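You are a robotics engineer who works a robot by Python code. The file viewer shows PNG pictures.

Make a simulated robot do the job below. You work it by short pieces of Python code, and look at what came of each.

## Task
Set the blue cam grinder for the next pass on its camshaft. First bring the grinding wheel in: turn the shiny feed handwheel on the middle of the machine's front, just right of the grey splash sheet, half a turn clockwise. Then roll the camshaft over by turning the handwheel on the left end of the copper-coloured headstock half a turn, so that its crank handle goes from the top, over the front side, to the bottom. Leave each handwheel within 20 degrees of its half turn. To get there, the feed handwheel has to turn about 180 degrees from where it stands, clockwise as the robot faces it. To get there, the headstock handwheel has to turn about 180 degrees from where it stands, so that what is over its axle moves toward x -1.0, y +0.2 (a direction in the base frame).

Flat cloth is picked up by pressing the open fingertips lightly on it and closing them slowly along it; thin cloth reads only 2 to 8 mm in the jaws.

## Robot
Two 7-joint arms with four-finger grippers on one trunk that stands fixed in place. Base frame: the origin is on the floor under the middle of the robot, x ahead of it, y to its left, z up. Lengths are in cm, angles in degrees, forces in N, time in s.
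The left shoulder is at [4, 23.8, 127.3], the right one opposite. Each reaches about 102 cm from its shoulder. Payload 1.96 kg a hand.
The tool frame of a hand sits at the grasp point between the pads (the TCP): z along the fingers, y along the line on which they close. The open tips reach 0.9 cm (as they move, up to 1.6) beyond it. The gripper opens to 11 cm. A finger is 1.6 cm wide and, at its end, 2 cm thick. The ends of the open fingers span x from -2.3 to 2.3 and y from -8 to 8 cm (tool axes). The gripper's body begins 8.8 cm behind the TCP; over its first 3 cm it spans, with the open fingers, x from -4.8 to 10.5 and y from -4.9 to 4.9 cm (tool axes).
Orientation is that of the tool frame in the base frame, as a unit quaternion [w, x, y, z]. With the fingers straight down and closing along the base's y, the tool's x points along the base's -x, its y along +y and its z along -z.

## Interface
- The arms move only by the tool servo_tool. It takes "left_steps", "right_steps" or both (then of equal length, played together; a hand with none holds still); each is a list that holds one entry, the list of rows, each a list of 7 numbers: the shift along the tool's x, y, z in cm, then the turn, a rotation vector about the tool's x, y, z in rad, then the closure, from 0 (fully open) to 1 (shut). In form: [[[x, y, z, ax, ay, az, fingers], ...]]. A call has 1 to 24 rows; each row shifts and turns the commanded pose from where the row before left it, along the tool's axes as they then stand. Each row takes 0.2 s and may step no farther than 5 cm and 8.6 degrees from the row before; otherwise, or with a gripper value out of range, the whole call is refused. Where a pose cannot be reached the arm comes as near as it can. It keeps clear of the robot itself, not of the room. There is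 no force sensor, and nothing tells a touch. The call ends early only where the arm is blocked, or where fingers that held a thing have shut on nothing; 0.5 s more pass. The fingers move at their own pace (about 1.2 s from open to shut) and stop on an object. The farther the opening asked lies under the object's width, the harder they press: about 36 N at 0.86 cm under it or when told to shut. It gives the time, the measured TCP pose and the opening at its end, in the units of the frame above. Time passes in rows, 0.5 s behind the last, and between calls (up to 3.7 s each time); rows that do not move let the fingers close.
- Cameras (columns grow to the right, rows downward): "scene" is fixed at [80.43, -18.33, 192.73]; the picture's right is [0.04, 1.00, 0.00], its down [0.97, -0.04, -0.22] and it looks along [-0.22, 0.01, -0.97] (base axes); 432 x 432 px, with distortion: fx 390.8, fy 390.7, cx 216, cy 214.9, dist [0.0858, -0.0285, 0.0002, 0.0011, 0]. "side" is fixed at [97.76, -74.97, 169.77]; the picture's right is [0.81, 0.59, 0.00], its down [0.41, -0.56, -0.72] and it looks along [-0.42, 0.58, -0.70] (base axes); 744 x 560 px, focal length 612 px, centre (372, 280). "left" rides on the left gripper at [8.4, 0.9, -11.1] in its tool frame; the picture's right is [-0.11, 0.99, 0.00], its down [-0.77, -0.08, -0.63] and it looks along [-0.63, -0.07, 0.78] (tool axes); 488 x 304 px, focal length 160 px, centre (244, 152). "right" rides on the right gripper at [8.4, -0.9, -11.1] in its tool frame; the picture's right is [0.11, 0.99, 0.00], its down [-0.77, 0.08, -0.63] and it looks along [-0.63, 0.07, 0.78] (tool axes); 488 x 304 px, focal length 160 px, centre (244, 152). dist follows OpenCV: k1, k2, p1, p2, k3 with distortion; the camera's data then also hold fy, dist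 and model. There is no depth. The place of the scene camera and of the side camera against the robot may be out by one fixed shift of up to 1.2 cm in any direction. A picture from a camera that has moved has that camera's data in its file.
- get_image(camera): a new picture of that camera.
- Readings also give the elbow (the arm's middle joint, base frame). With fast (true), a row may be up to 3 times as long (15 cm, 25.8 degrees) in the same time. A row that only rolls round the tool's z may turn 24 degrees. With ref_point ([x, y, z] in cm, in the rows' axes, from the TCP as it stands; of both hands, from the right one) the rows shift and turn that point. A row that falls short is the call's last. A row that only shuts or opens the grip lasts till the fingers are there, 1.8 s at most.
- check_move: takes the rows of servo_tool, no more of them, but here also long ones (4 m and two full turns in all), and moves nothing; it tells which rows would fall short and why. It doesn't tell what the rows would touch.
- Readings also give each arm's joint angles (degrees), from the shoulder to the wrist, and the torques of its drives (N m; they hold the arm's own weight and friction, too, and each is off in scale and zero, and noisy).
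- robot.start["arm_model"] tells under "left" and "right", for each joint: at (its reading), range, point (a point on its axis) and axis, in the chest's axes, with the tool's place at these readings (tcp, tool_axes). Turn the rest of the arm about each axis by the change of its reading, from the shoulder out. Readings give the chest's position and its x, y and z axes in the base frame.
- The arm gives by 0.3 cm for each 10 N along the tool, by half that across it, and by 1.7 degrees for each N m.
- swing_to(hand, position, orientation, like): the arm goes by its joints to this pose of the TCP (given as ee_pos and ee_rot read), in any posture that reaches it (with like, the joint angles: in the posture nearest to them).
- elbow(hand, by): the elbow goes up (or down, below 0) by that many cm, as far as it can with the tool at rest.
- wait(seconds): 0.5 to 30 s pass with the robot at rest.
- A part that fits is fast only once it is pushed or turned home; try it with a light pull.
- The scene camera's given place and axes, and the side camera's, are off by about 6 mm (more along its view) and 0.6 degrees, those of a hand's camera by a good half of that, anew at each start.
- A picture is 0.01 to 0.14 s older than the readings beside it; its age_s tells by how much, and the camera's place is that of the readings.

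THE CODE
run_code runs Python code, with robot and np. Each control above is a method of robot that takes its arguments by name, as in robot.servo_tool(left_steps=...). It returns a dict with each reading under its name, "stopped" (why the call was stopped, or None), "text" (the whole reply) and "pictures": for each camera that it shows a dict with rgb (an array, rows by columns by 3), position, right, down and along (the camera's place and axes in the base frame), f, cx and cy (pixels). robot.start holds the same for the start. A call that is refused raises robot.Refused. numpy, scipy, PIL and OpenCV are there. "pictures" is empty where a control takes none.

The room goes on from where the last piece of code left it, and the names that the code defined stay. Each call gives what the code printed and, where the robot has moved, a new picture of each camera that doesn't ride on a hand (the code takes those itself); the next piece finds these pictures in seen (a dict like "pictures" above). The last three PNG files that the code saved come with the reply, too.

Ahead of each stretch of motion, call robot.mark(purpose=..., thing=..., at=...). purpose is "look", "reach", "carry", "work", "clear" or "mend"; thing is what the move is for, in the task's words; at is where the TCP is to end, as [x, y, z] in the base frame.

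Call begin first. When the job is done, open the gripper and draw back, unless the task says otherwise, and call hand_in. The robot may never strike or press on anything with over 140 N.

Request:
begin()

```text
The code runs in /workdir/runs/start0.
time_s: 0.0
left_ee_pos: [36.59, 0.81, 124.02]
left_ee_rot: [-0.002, 0.206, 0.978, -0.001]
left_finger_gap: 11.0
left_joint angles: [105.4, 16.4, -72.8, 122.6, -108.4, 123.3, -136.2]
left_joint torques: [24.04, -0.02, 9.38, -4.88, -0.28, -0.09, 0.4]
left_elbow: [45.31, 33.18, 139.88]
right_ee_pos: [49.14, -55.99, 124.18]
right_ee_rot: [0.0, 0.208, 0.978, 0.0]
right_finger_gap: 11.0
right_joint angles: [102.2, -5.5, 75.0, 94.3, 27.8, 132.3, 63.3]
right_joint torques: [31.73, -2.06, -11.44, -2.26, 0.08, 0.18, 0.07]
right_elbow: [47.28, -22.82, 137.52]
chest position: [-0.02, 0.03, 127.27]
chest axes: [[1.0, 0.0, 0.0], [0.0, 1.0, 0.0], [0.0, 0.0, 1.0]]
at 0 s; pictures: scene, side
```

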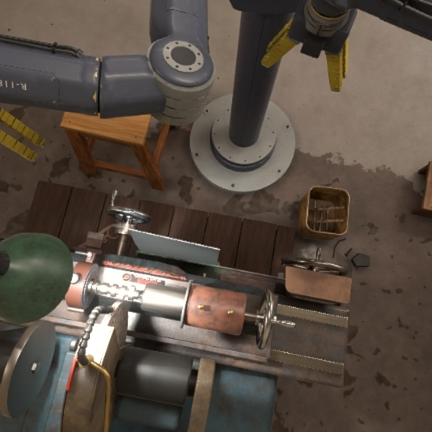

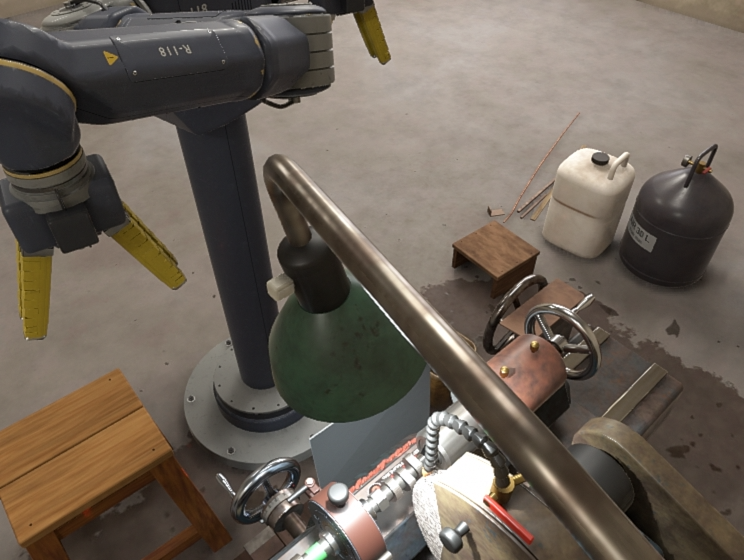

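```python
import numpy as np, cv2
from PIL import Image
print(robot.start.keys())
print(robot.start['text'])
print(robot.start['arm_model'])
P={}
for c in ['scene','side','left','right']:
    r=robot.get_image(camera=c)
    P[c]=r['pictures'][c]
    print(c,{k:v for k,v in P[c].items() if k!='rgb'})
    Image.fromarray(P[c]['rgb']).save(f'/workdir/runs/start0/{c}0.png')
Image.fromarray(P['scene']['rgb']).resize((1296,1296),Image.LANCZOS).save('a.png')
Image.fromarray(P['left']['rgb']).resize((488*3,304*3),Image.LANCZOS).save('b.png')
Image.fromarray(P['right']['rgb']).resize((488*3,304*3),Image.LANCZOS).save('c.png')
```

```text
dict_keys(['stopped', 'text', 'time_s', 'left_ee_pos', 'left_ee_rot', 'left_finger_gap', 'left_joint angles', 'left_joint torques', 'left_elbow', 'right_ee_pos', 'right_ee_rot', 'right_finger_gap', 'right_joint angles', 'right_joint torques', 'right_elbow', 'chest position', 'chest axes', 'pictures', 'arm_model'])
time_s: 0.0
left_ee_pos: [36.59, 0.81, 124.02]
left_ee_rot: [-0.002, 0.206, 0.978, -0.001]
left_finger_gap: 11.0
left_joint angles: [105.4, 16.4, -72.8, 122.6, -108.4, 123.3, -136.2]
left_joint torques: [24.04, -0.02, 9.38, -4.88, -0.28, -0.09, 0.4]
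left_elbow: [45.31, 33.18, 139.88]
right_ee_pos: [49.14, -55.99, 124.18]
right_ee_rot: [0.0, 0.208, 0.978, 0.0]
right_finger_gap: 11.0
right_joint angles: [102.2, -5.5, 75.0, 94.3, 27.8, 132.3, 63.3]
right_joint torques: [31.73, -2.06, -11.44, -2.26, 0.08, 0.18, 0.07]
right_elbow: [47.28, -22.82, 137.52]
chest position: [-0.02, 0.03, 127.27]
chest axes: [[1.0, 0.0, 0.0], [0.0, 1.0, 0.0], [0.0, 0.0, 1.0]]
{'left': {'at': [105.43, 16.42, -72.78, 122.59, -108.36, 123.29, -136.17], 'range': [[-66.0, 170.0], [-23.0, 147.0], [-147.0, 147.0], [2.0, 144.0], [-164.0, 164.0], [-164.0, 164.0], [-172.0, 172.0]], 'point': [[4.0, 16.11, 0.0], [4.0, 23.83, 0.0], [16.28, 27.58, 3.39], [45.52, 33.31, 12.48], [44.63, 22.31, 15.62], [36.56, 0.72, 19.44], [36.55, 0.71, 13.94]], 'axis': [[0.0, -1.0, 0.0], [-0.2661, 0.0, 0.964], [-0.9246, -0.2827, -0.2552], [0.3348, -0.284, -0.8985], [0.3451, 0.9242, -0.1635], [0.8019, 0.3299, 0.4981], [0.0019, 0.0016, 1.0]], 'slides': [False, False, False, False, False, False, False], 'tcp': [36.52, 0.68, -3.34], 'tool_axes': [[-0.9147, 0.4041, 0.0011], [0.4041, 0.9147, -0.0022], [-0.0019, -0.0016, -1.0]]}, 'right': {'at': [102.17, -5.52, 75.05, 94.32, 27.75, 132.31, 63.26], 'range': [[-66.0, 170.0], [-23.0, 147.0], [-147.0, 147.0], [2.0, 144.0], [-164.0, 164.0], [-164.0, 164.0], [-172.0, 172.0]], 'point': [[4.0, -16.11, 0.0], [4.0, -23.83, 0.0], [16.92, -22.55, 2.79], [47.18, -22.76, 10.18], [49.99, -33.3, 13.75], [49.13, -55.87, 19.71], [49.13, -55.87, 14.21]], 'axis': [[0.0, -1.0, 0.0], [0.2108, 0.0, -0.9775], [0.973, 0.0961, 0.2098], [0.2279, -0.2568, -0.9392], [-0.037, -0.9662, 0.2552], [0.5485, -0.6706, -0.4995], [0.0005, -0.0007, -1.0]], 'slides': [False, False, False, False, False, False, False], 'tcp': [49.14, -55.88, -3.08], 'tool_axes': [[-0.9137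, 0.4065, -0.0007], [0.4065, 0.9137, -0.0004], [0.0005, -0.0007, -1.0]]}}
scene {'position': array([ 80.43, -18.33, 192.73]), 'right': array([0.0417, 0.9991, 0.    ]), 'down': array([ 0.9735, -0.0406, -0.2249]), 'along': array([-0.2247,  0.0094, -0.9744]), 'f': 390.8, 'cx': 216.0, 'cy': 214.9, 'fy': 390.7, 'dist': array([ 0.0858, -0.0285,  0.0002,  0.0011,  0.    ]), 'model': 'radial', 'age_s': 0.061}
side {'position': array([ 97.76, -74.97, 169.77]), 'right': array([0.8092, 0.5875, 0.    ]), 'down': array([ 0.4093, -0.5638, -0.7173]), 'along': array([-0.4214,  0.5805, -0.6967]), 'f': 612.3, 'cx': 372.0, 'cy': 280.0, 'age_s': 0.092}
left {'position': array([ 29.21,   4.93, 135.1 ]), 'right': array([ 4.983e-01,  8.670e-01, -3.000e-04]), 'down': array([ 0.6742, -0.3873,  0.6289]), 'along': array([ 0.5451, -0.3136, -0.7775]), 'f': 159.9, 'cx': 244.0, 'cy': 152.0, 'age_s': 0.026}
right {'position': array([ 41.03, -53.3 , 135.12]), 'right': array([ 3.071e-01,  9.517e-01, -8.000e-04]), 'down': array([ 0.7379, -0.2375,  0.6317]), 'along': array([ 0.601 , -0.1946, -0.7751]), 'f': 159.9, 'cx': 244.0, 'cy': 152.0, 'age_s': 0.032}
at 0 s; pictures: a.png, b.png, c.png
```

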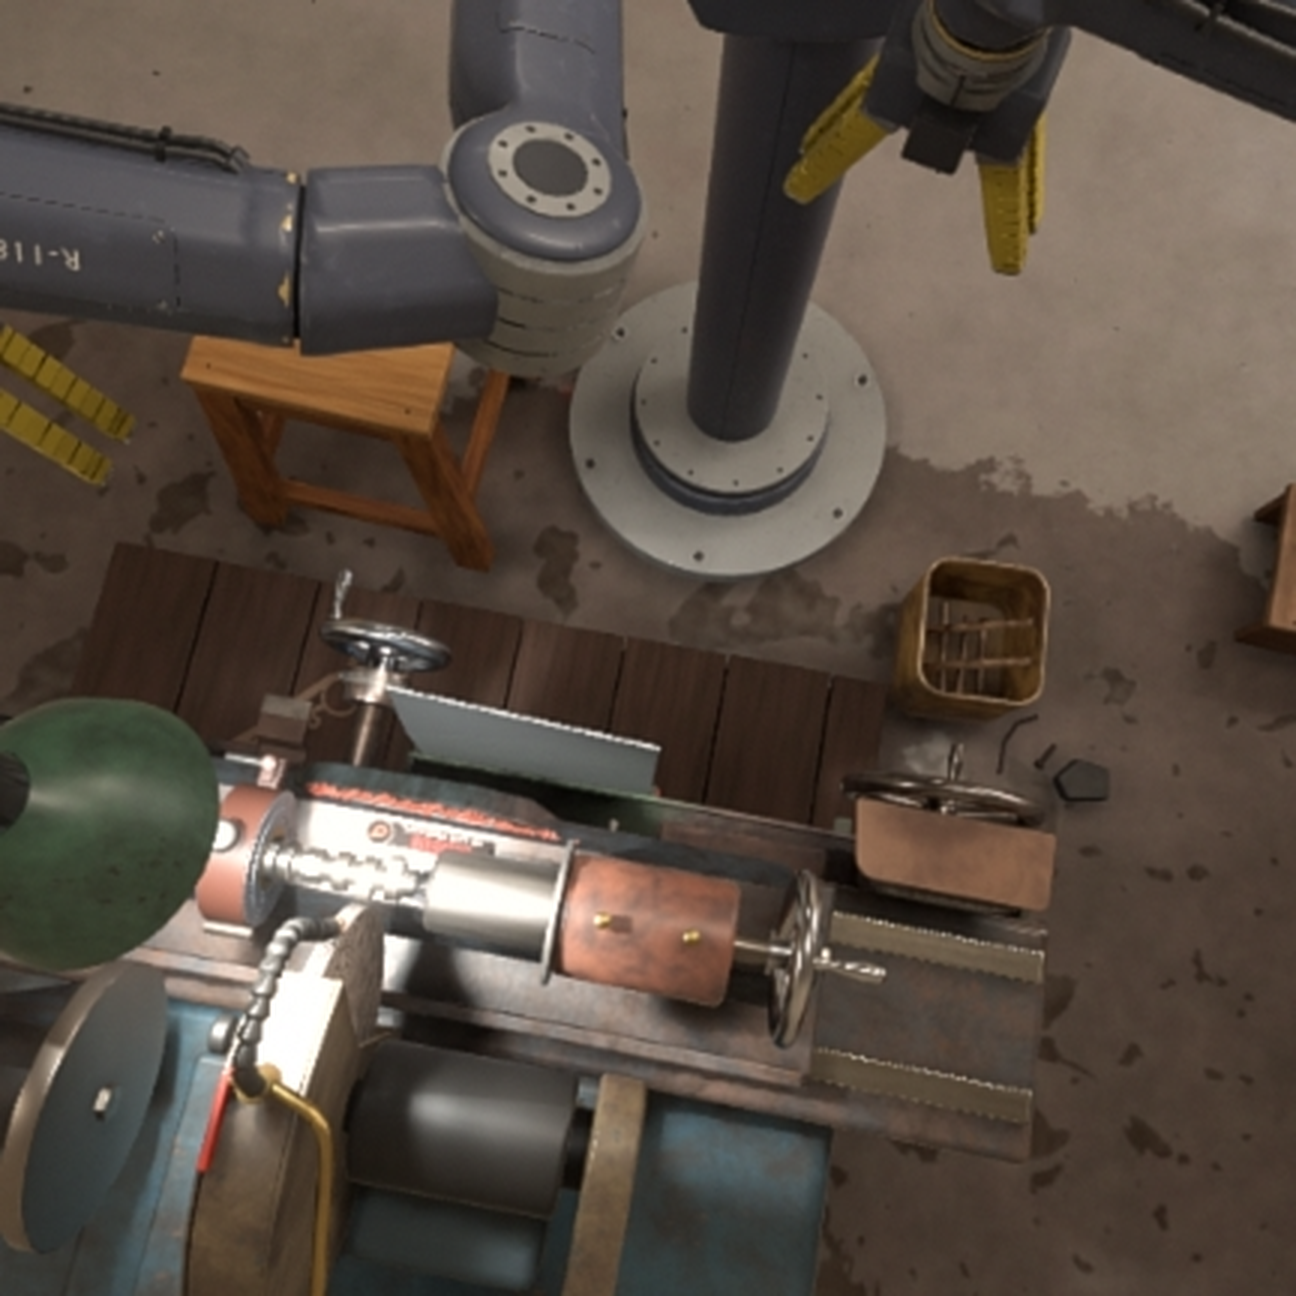

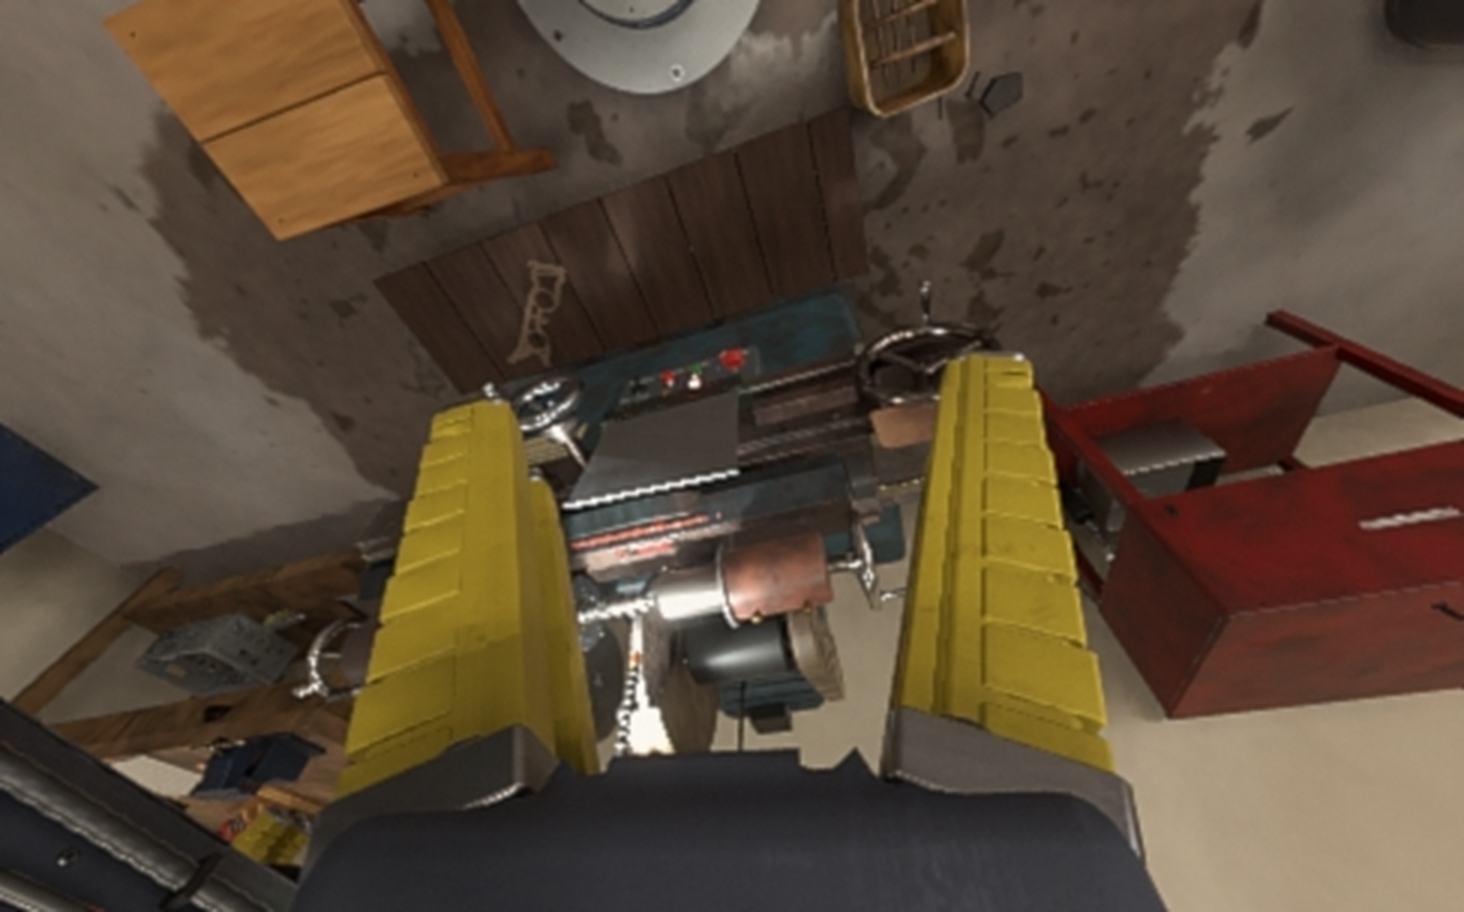

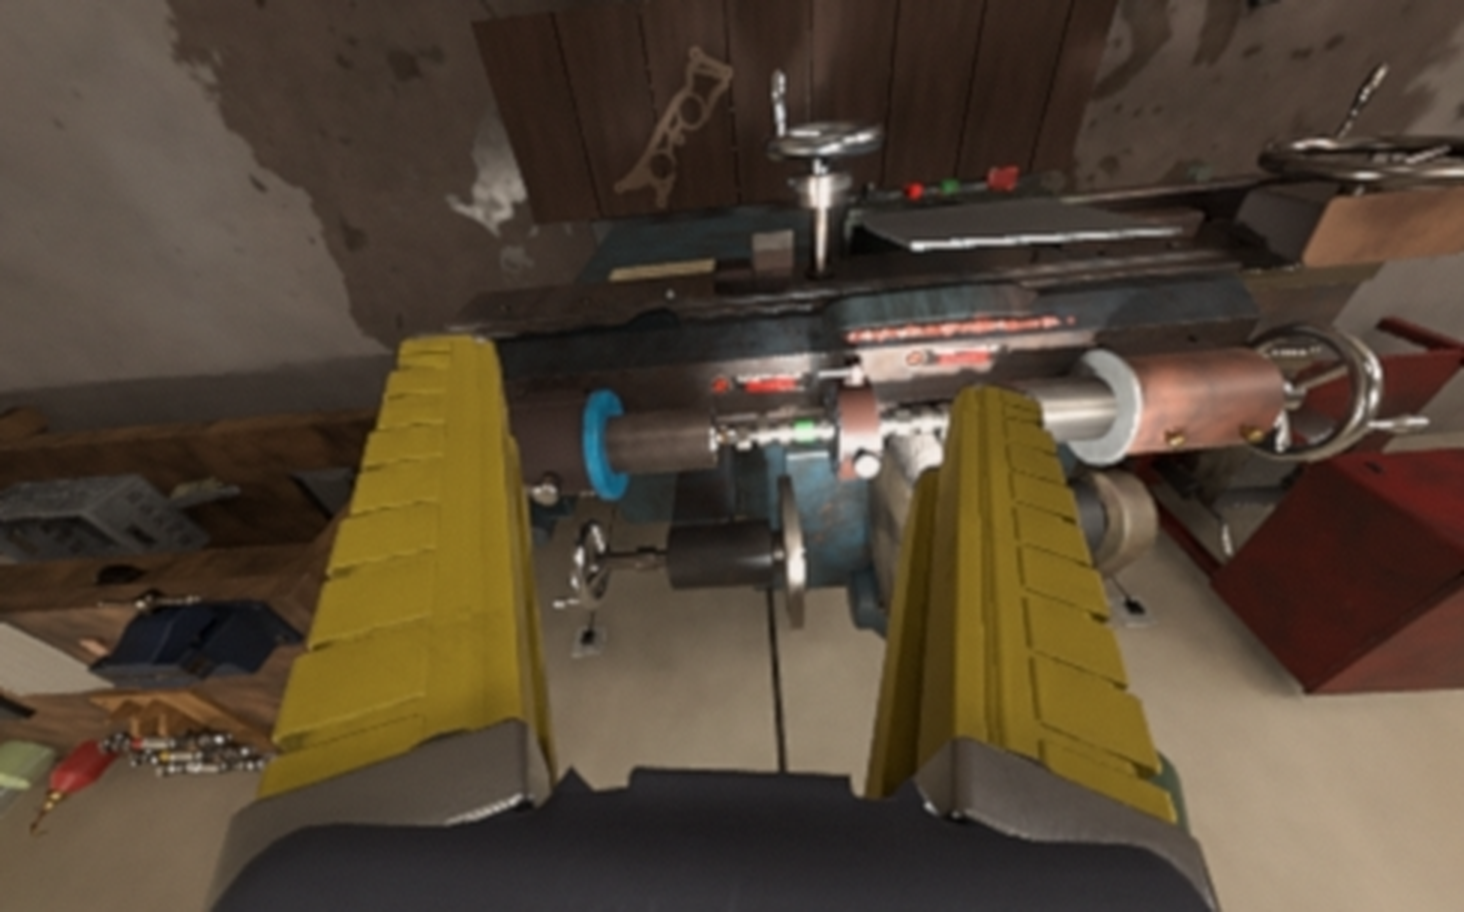

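```python
from PIL import ImageDraw
def crop(p,box,s,name=None,grid=10,marks=None):
    x0,y0,x1,y1=box
    im=Image.fromarray(p['rgb']).crop(box).resize(((x1-x0)*s,(y1-y0)*s),Image.BICUBIC)
    d=ImageDraw.Draw(im)
    for x in range((x0//grid+1)*grid,x1,grid):
        X=(x-x0+0.5)*s
        d.line([(X,0),(X,8)],fill=(0,255,0)); d.text((X+2,8),str(x),fill=(0,255,0))
    for y in range((y0//grid+1)*grid,y1,grid):
        Y=(y-y0+0.5)*s
        d.line([(0,Y),(8,Y)],fill=(0,255,0)); d.text((10,Y-4),str(y),fill=(0,255,0))
    if marks is not None:
        for m in marks:
            X=(m[0]-x0+0.5)*s;Y=(m[1]-y0+0.5)*s
            col=tuple(m[2]) if len(m)>2 else (255,0,255)
            d.ellipse([X-1.5,Y-1.5,X+1.5,Y+1.5],fill=col)
    if name: im.save(name)
    return im
crop(P['scene'],(85,175,175,265),12,'a.png')
crop(P['side'],(200,440,330,560),9,'b.png')
crop(P['right'],(235,10,315,100),12,'c.png')
```

```text
at 0 s; pictures: a.png, b.png, c.png
```

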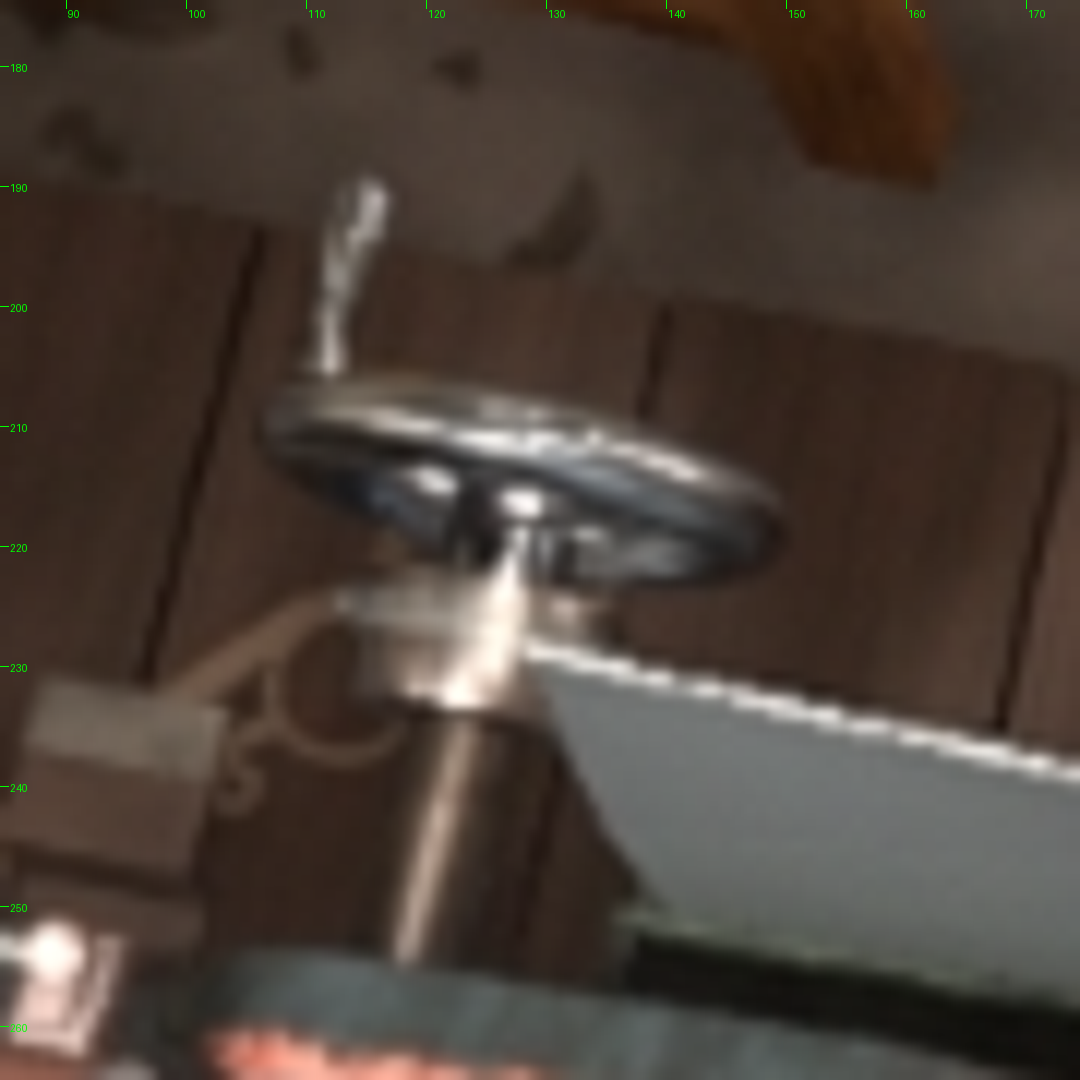

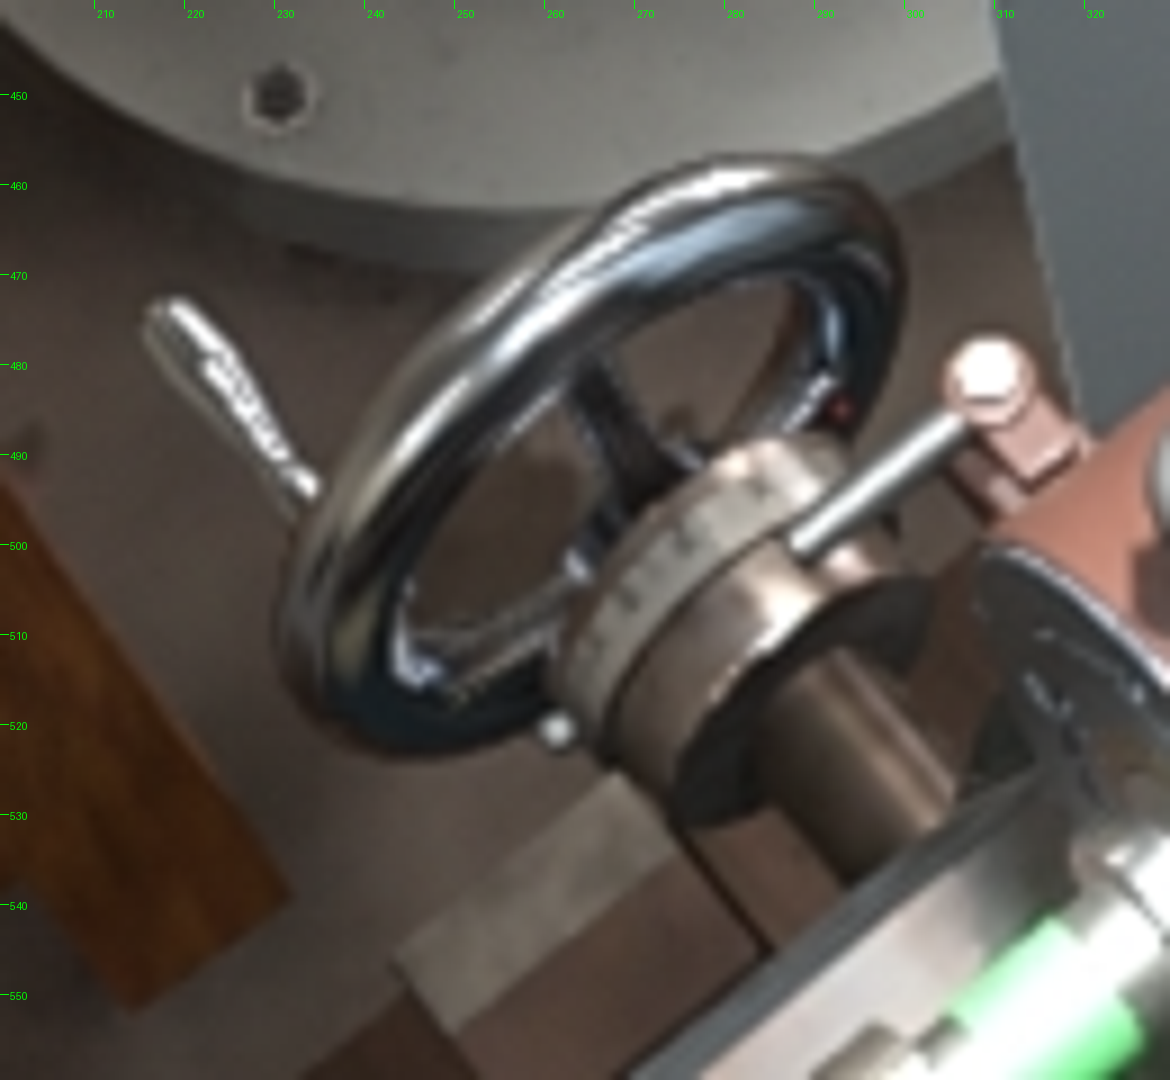

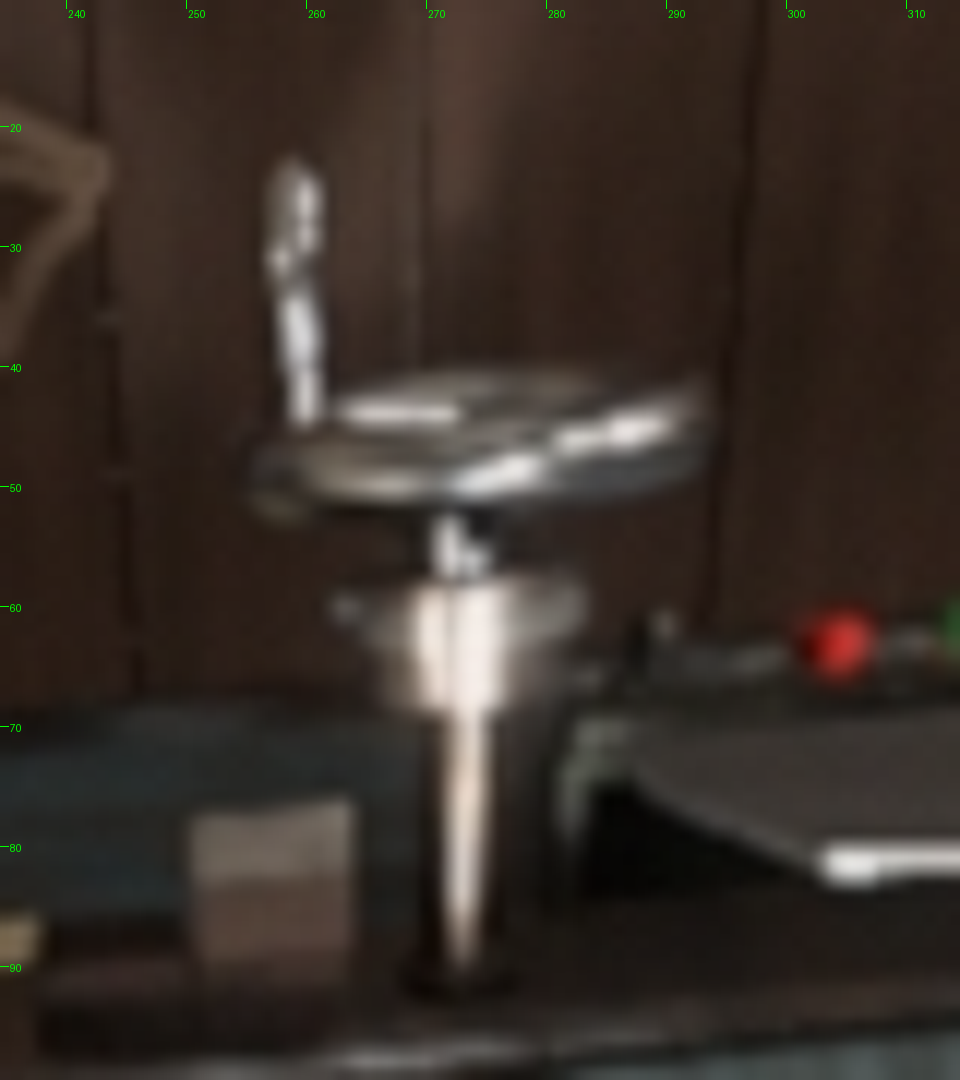

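```python
crop(P['scene'],(225,275,315,365),12,'a.png')
crop(P['side'],(500,275,620,395),9,'b.png')
crop(P['left'],(140,105,330,225),7,'c.png')
```

```text
at 0 s; pictures: a.png, b.png, c.png
```

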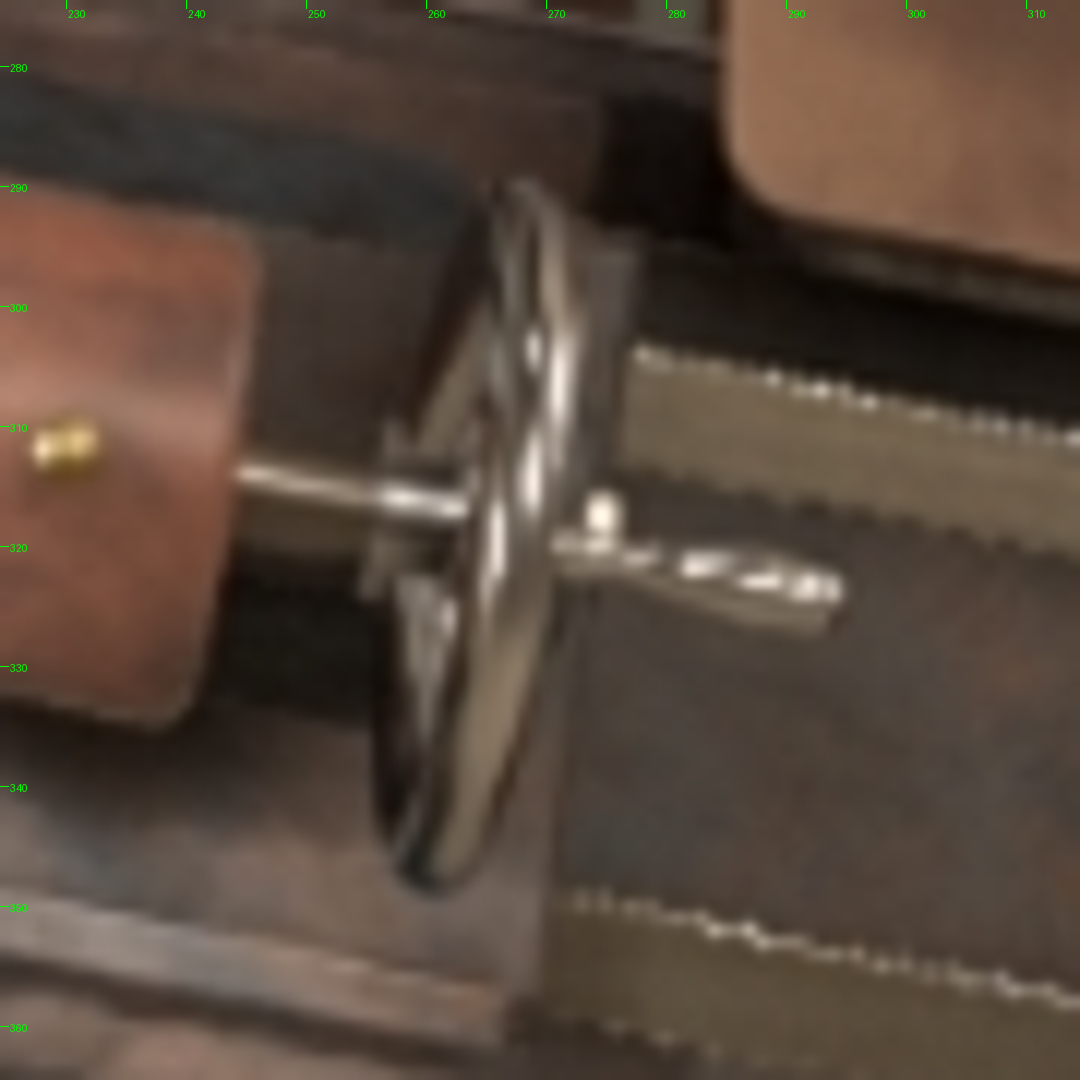

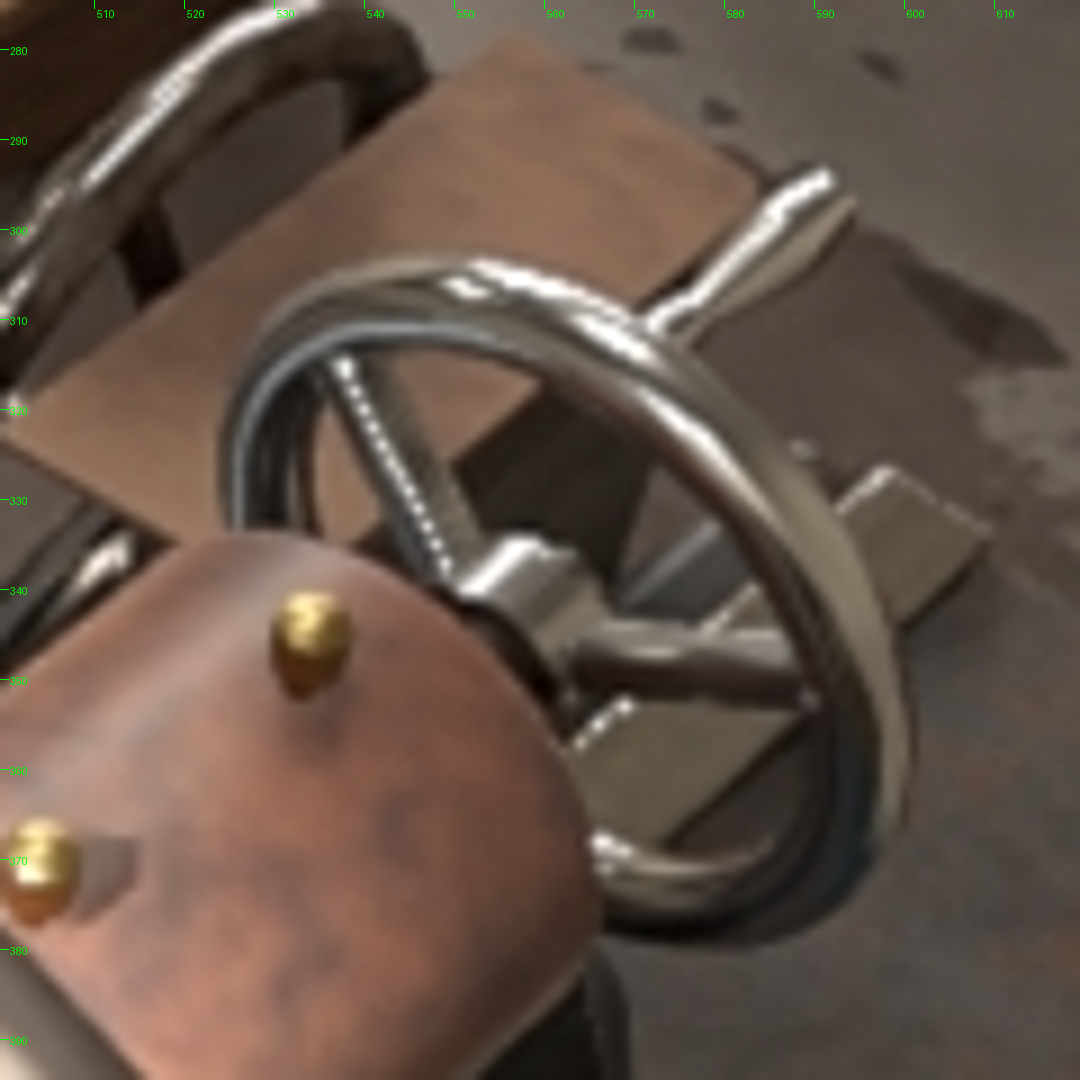

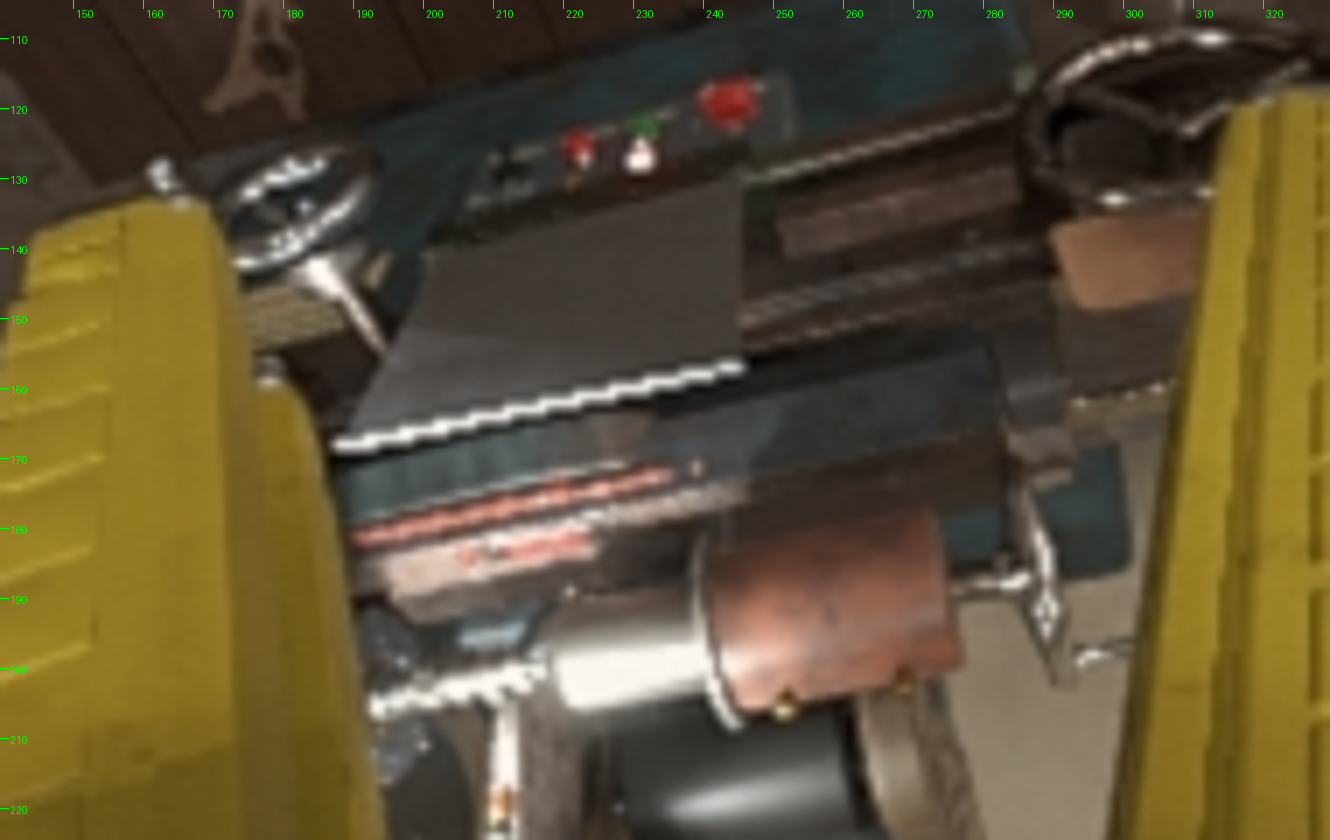

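```python
def ray(p,uv):
    fy=p.get('fy',p['f'])
    if 'dist' in p:
        K=np.array([[p['f'],0,p['cx']],[0,fy,p['cy']],[0,0,1.]])
        xy=cv2.undistortPoints(np.array([[uv]],float),K,np.array(p['dist']))[0,0]
    else:
        xy=np.array([(uv[0]-p['cx'])/p['f'],(uv[1]-p['cy'])/fy])
    d=xy[0]*np.array(p['right'])+xy[1]*np.array(p['down'])+np.array(p['along'])
    return np.array(p['position']),d/np.linalg.norm(d)
def proj(p,X):
    X=np.atleast_2d(X)-np.array(p['position'])
    z=X@p['along'];x=X@p['right']/z;y=X@p['down']/z
    if 'dist' in p:
        k1,k2,p1,p2,k3=p['dist'];r2=x*x+y*y
        k=1+k1*r2+k2*r2*r2+k3*r2**3
        x,y=x*k+2*p1*x*y+p2*(r2+2*x*x),y*k+p1*(r2+2*y*y)+2*p2*x*y
    return np.stack([p['f']*x+p['cx'],p.get('fy',p['f'])*y+p['cy']],1)
def tri(obs,PP=None):
    PP=PP or P
    A=np.zeros((3,3));b=np.zeros(3)
    for c,uv in obs.items():
        o,d=ray(PP[c],uv);M=np.eye(3)-np.outer(d,d);A+=M;b+=M@o
    X=np.linalg.solve(A,b)
    return X,{c:(proj(PP[c],X)[0]-uv).round(1) for c,uv in obs.items()}
np.set_printoptions(precision=2,suppress=True)
OBS={
'feedtip':{'scene':(115,189.7),'side':(217.5,474.5),'right':(259,23),'left':(162,128)},
'headtip':{'scene':(294,324.6),'side':(592.5,295.3),'right':(475.5,140.3)},
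'oil1':{'scene':(230.7,311.5),'side':(534.3,344.5),'right':(417.5,144.5),'left':(268.7,202.3)},
'oil2':{'scene':(200.7,306.2),'side':(504,370),'right':(391.3,145.5),'left':(251.7,205.5)},
'sheetR':{'scene':(128,228.5),'right':(303,81.5),'left':(187,168.2),'side':(310,436)},
'sheetL':{'scene':(219.5,249),'right':(393,76),'left':(246,157)},
'knob':{'scene':(89,254),'side':(309.3,481.5),'right':(284.5,124.5)},
}
for k,o in OBS.items(): print(k,*tri(o))
crop(P['right'],(370,60,488,170),9,'a.png')
crop(P['side'],(280,380,480,560),6,'b.png')
crop(P['side'],(440,240,700,440),5,'c.png',grid=20)
```

```text
feedtip [ 43.14 -48.5   69.53] {'scene': array([3.9, 2.6]), 'side': array([-7.6,  1.4]), 'right': array([1.5, 0.8]), 'left': array([-1.6,  0.3])}
headtip [85.48  0.06 99.28] {'scene': array([3.5, 0.7]), 'side': array([-6.9,  4.9]), 'right': array([2.2, 2.6])}
oil1 [ 82.24 -14.23  98.68] {'scene': array([3.3, 1.3]), 'side': array([-7.3,  5.2]), 'right': array([2.1, 0.8]), 'left': array([0.1, 0.9])}
oil2 [ 80.71 -21.1   98.6 ] {'scene': array([3.5, 1.1]), 'side': array([-7.8,  5.3]), 'right': array([2.1, 1.5]), 'left': array([-0. ,  0.6])}
sheetR [ 59.26 -40.65  86.49] {'scene': array([3.9, 1.6]), 'right': array([2.2, 0.3]), 'left': array([-0.3,  0.9]), 'side': array([-9.5,  4.1])}
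sheetL [ 65.82 -16.18  85.82] {'scene': array([2.1, 1.3]), 'right': array([0.8, 0.5]), 'left': array([-2.1, -0.4])}
knob [ 67.01 -48.88  94.37] {'scene': array([2.8, 2.1]), 'side': array([-9.9,  1.9]), 'right': array([1.6, 1.2])}
at 0 s; pictures: a.png, b.png, c.png
```

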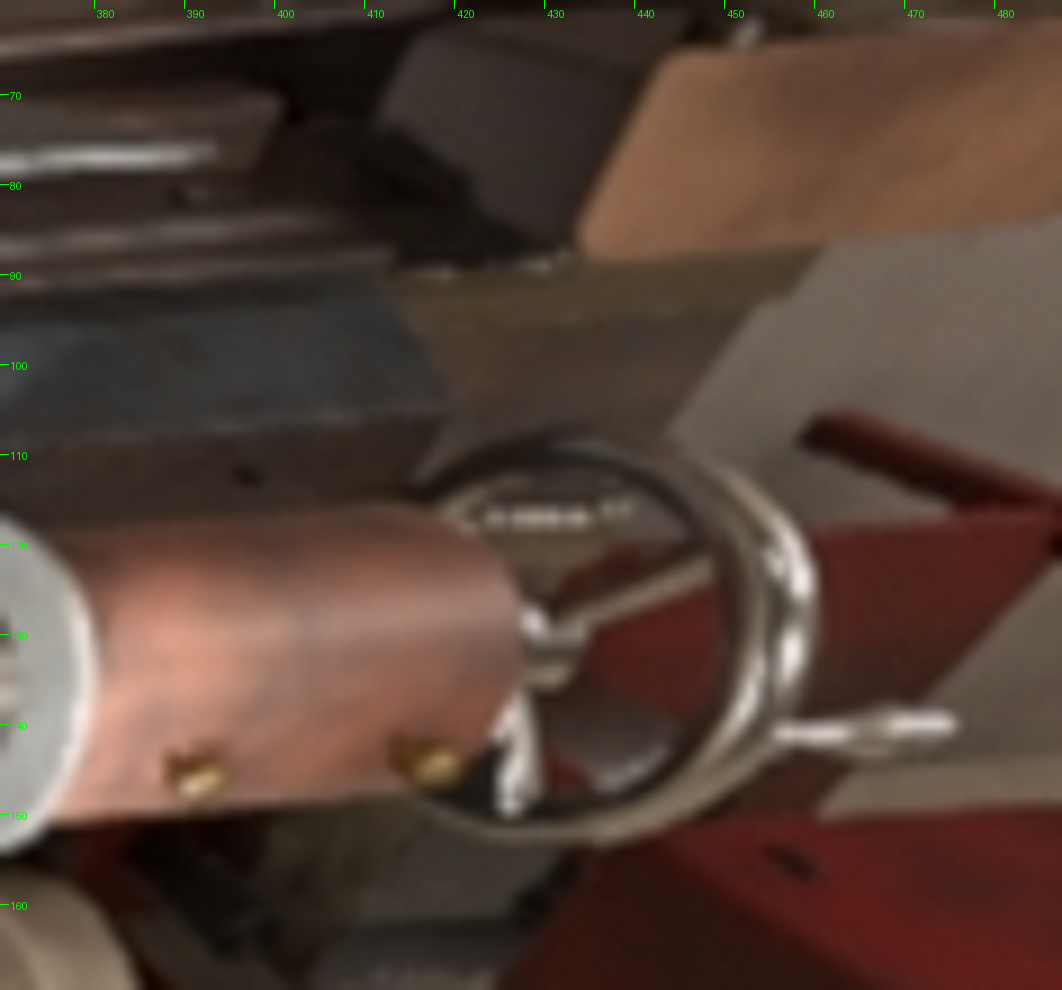

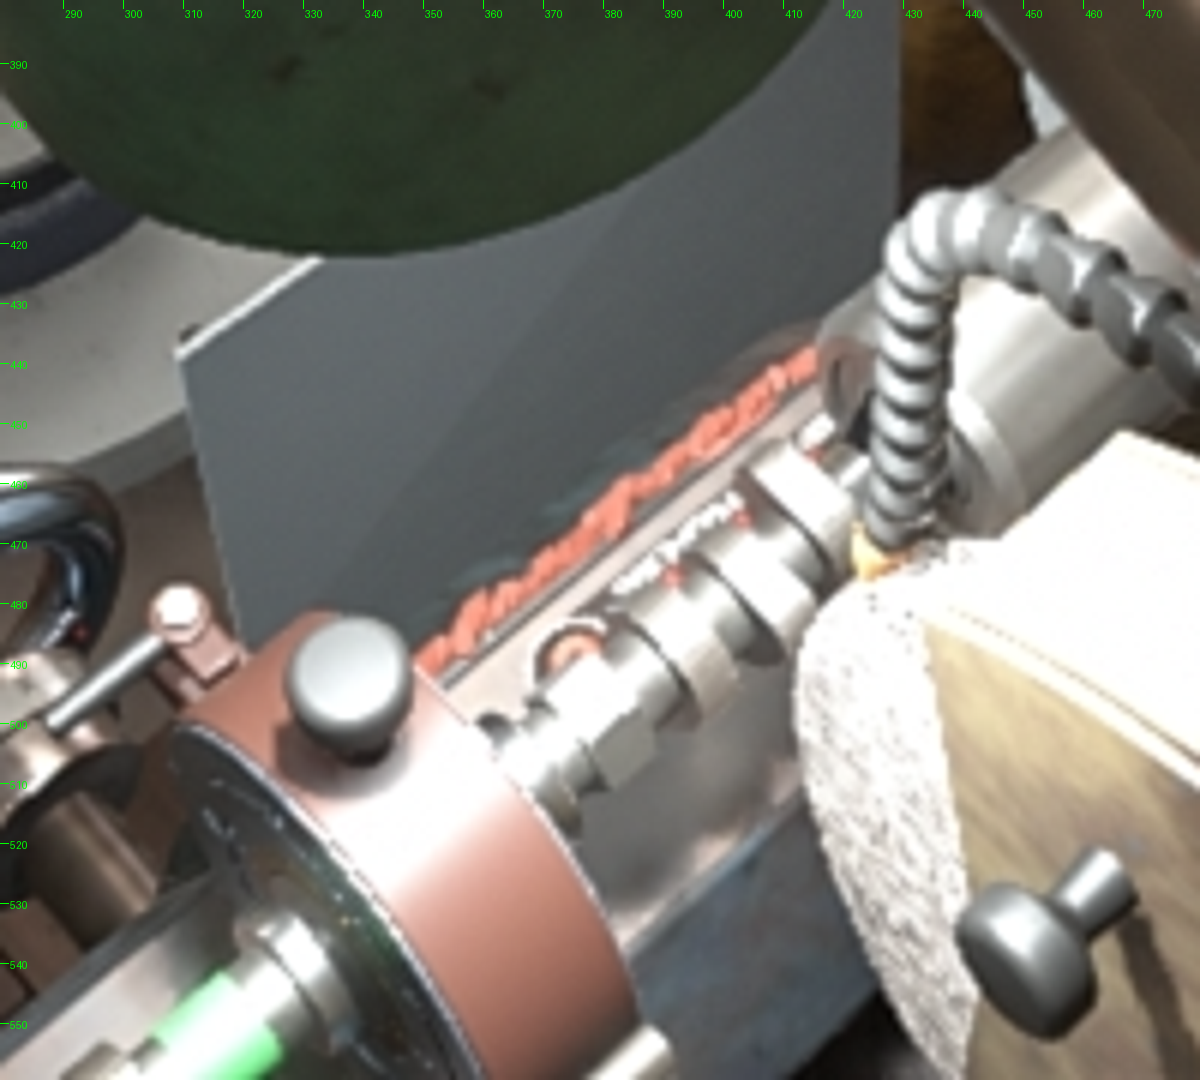

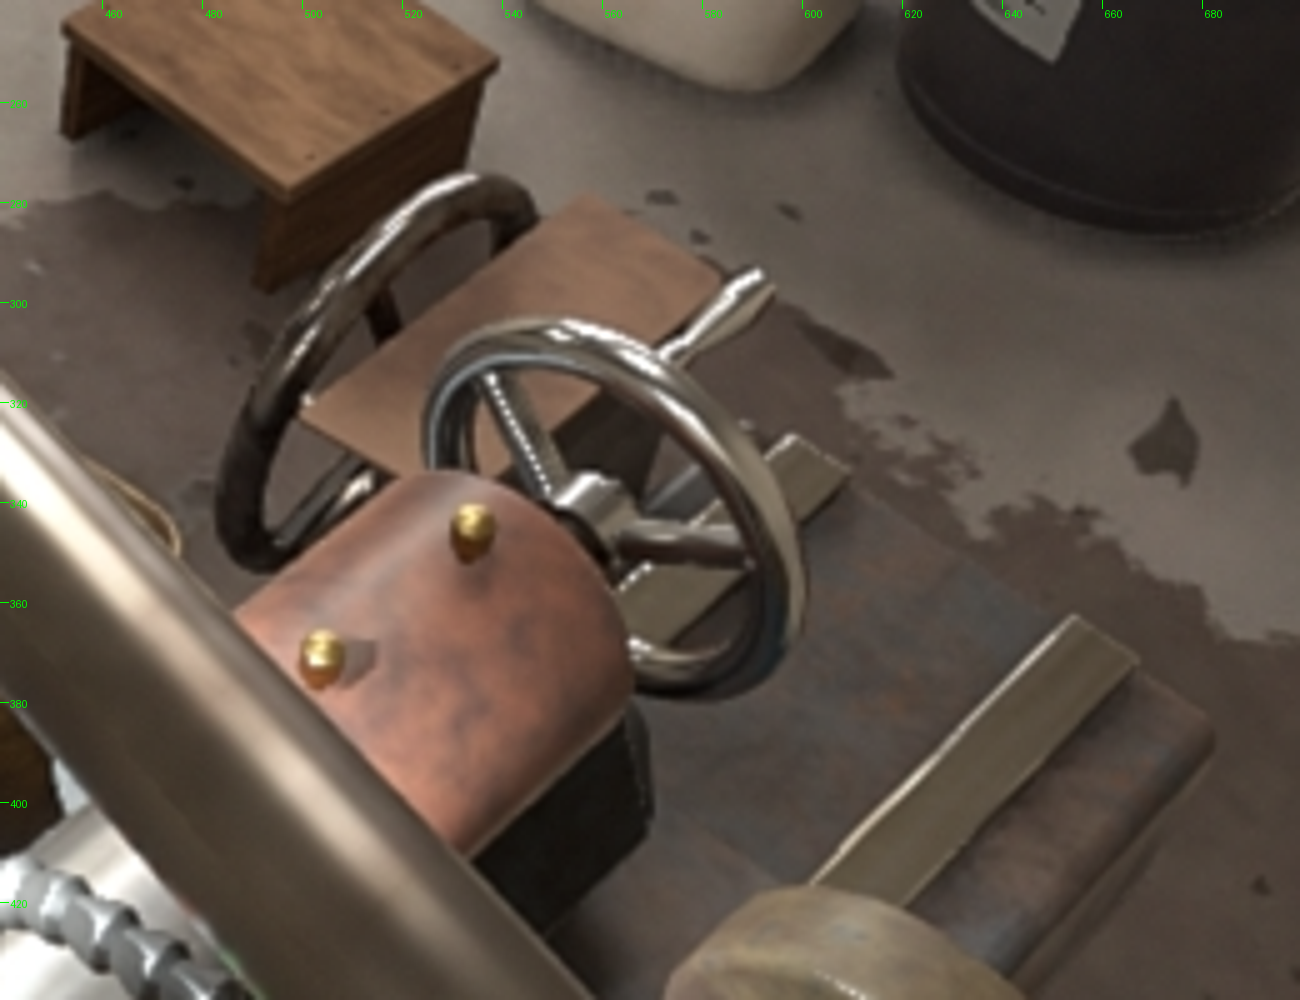

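```python
crop(P['scene'],(50,85,310,205),6,'a.png')
crop(P['side'],(0,320,330,560),5,'b.png',grid=20)
crop(P['left'],(20,0,360,130),5,'c.png')
```

```text
at 0 s; pictures: a.png, b.png, c.png
```

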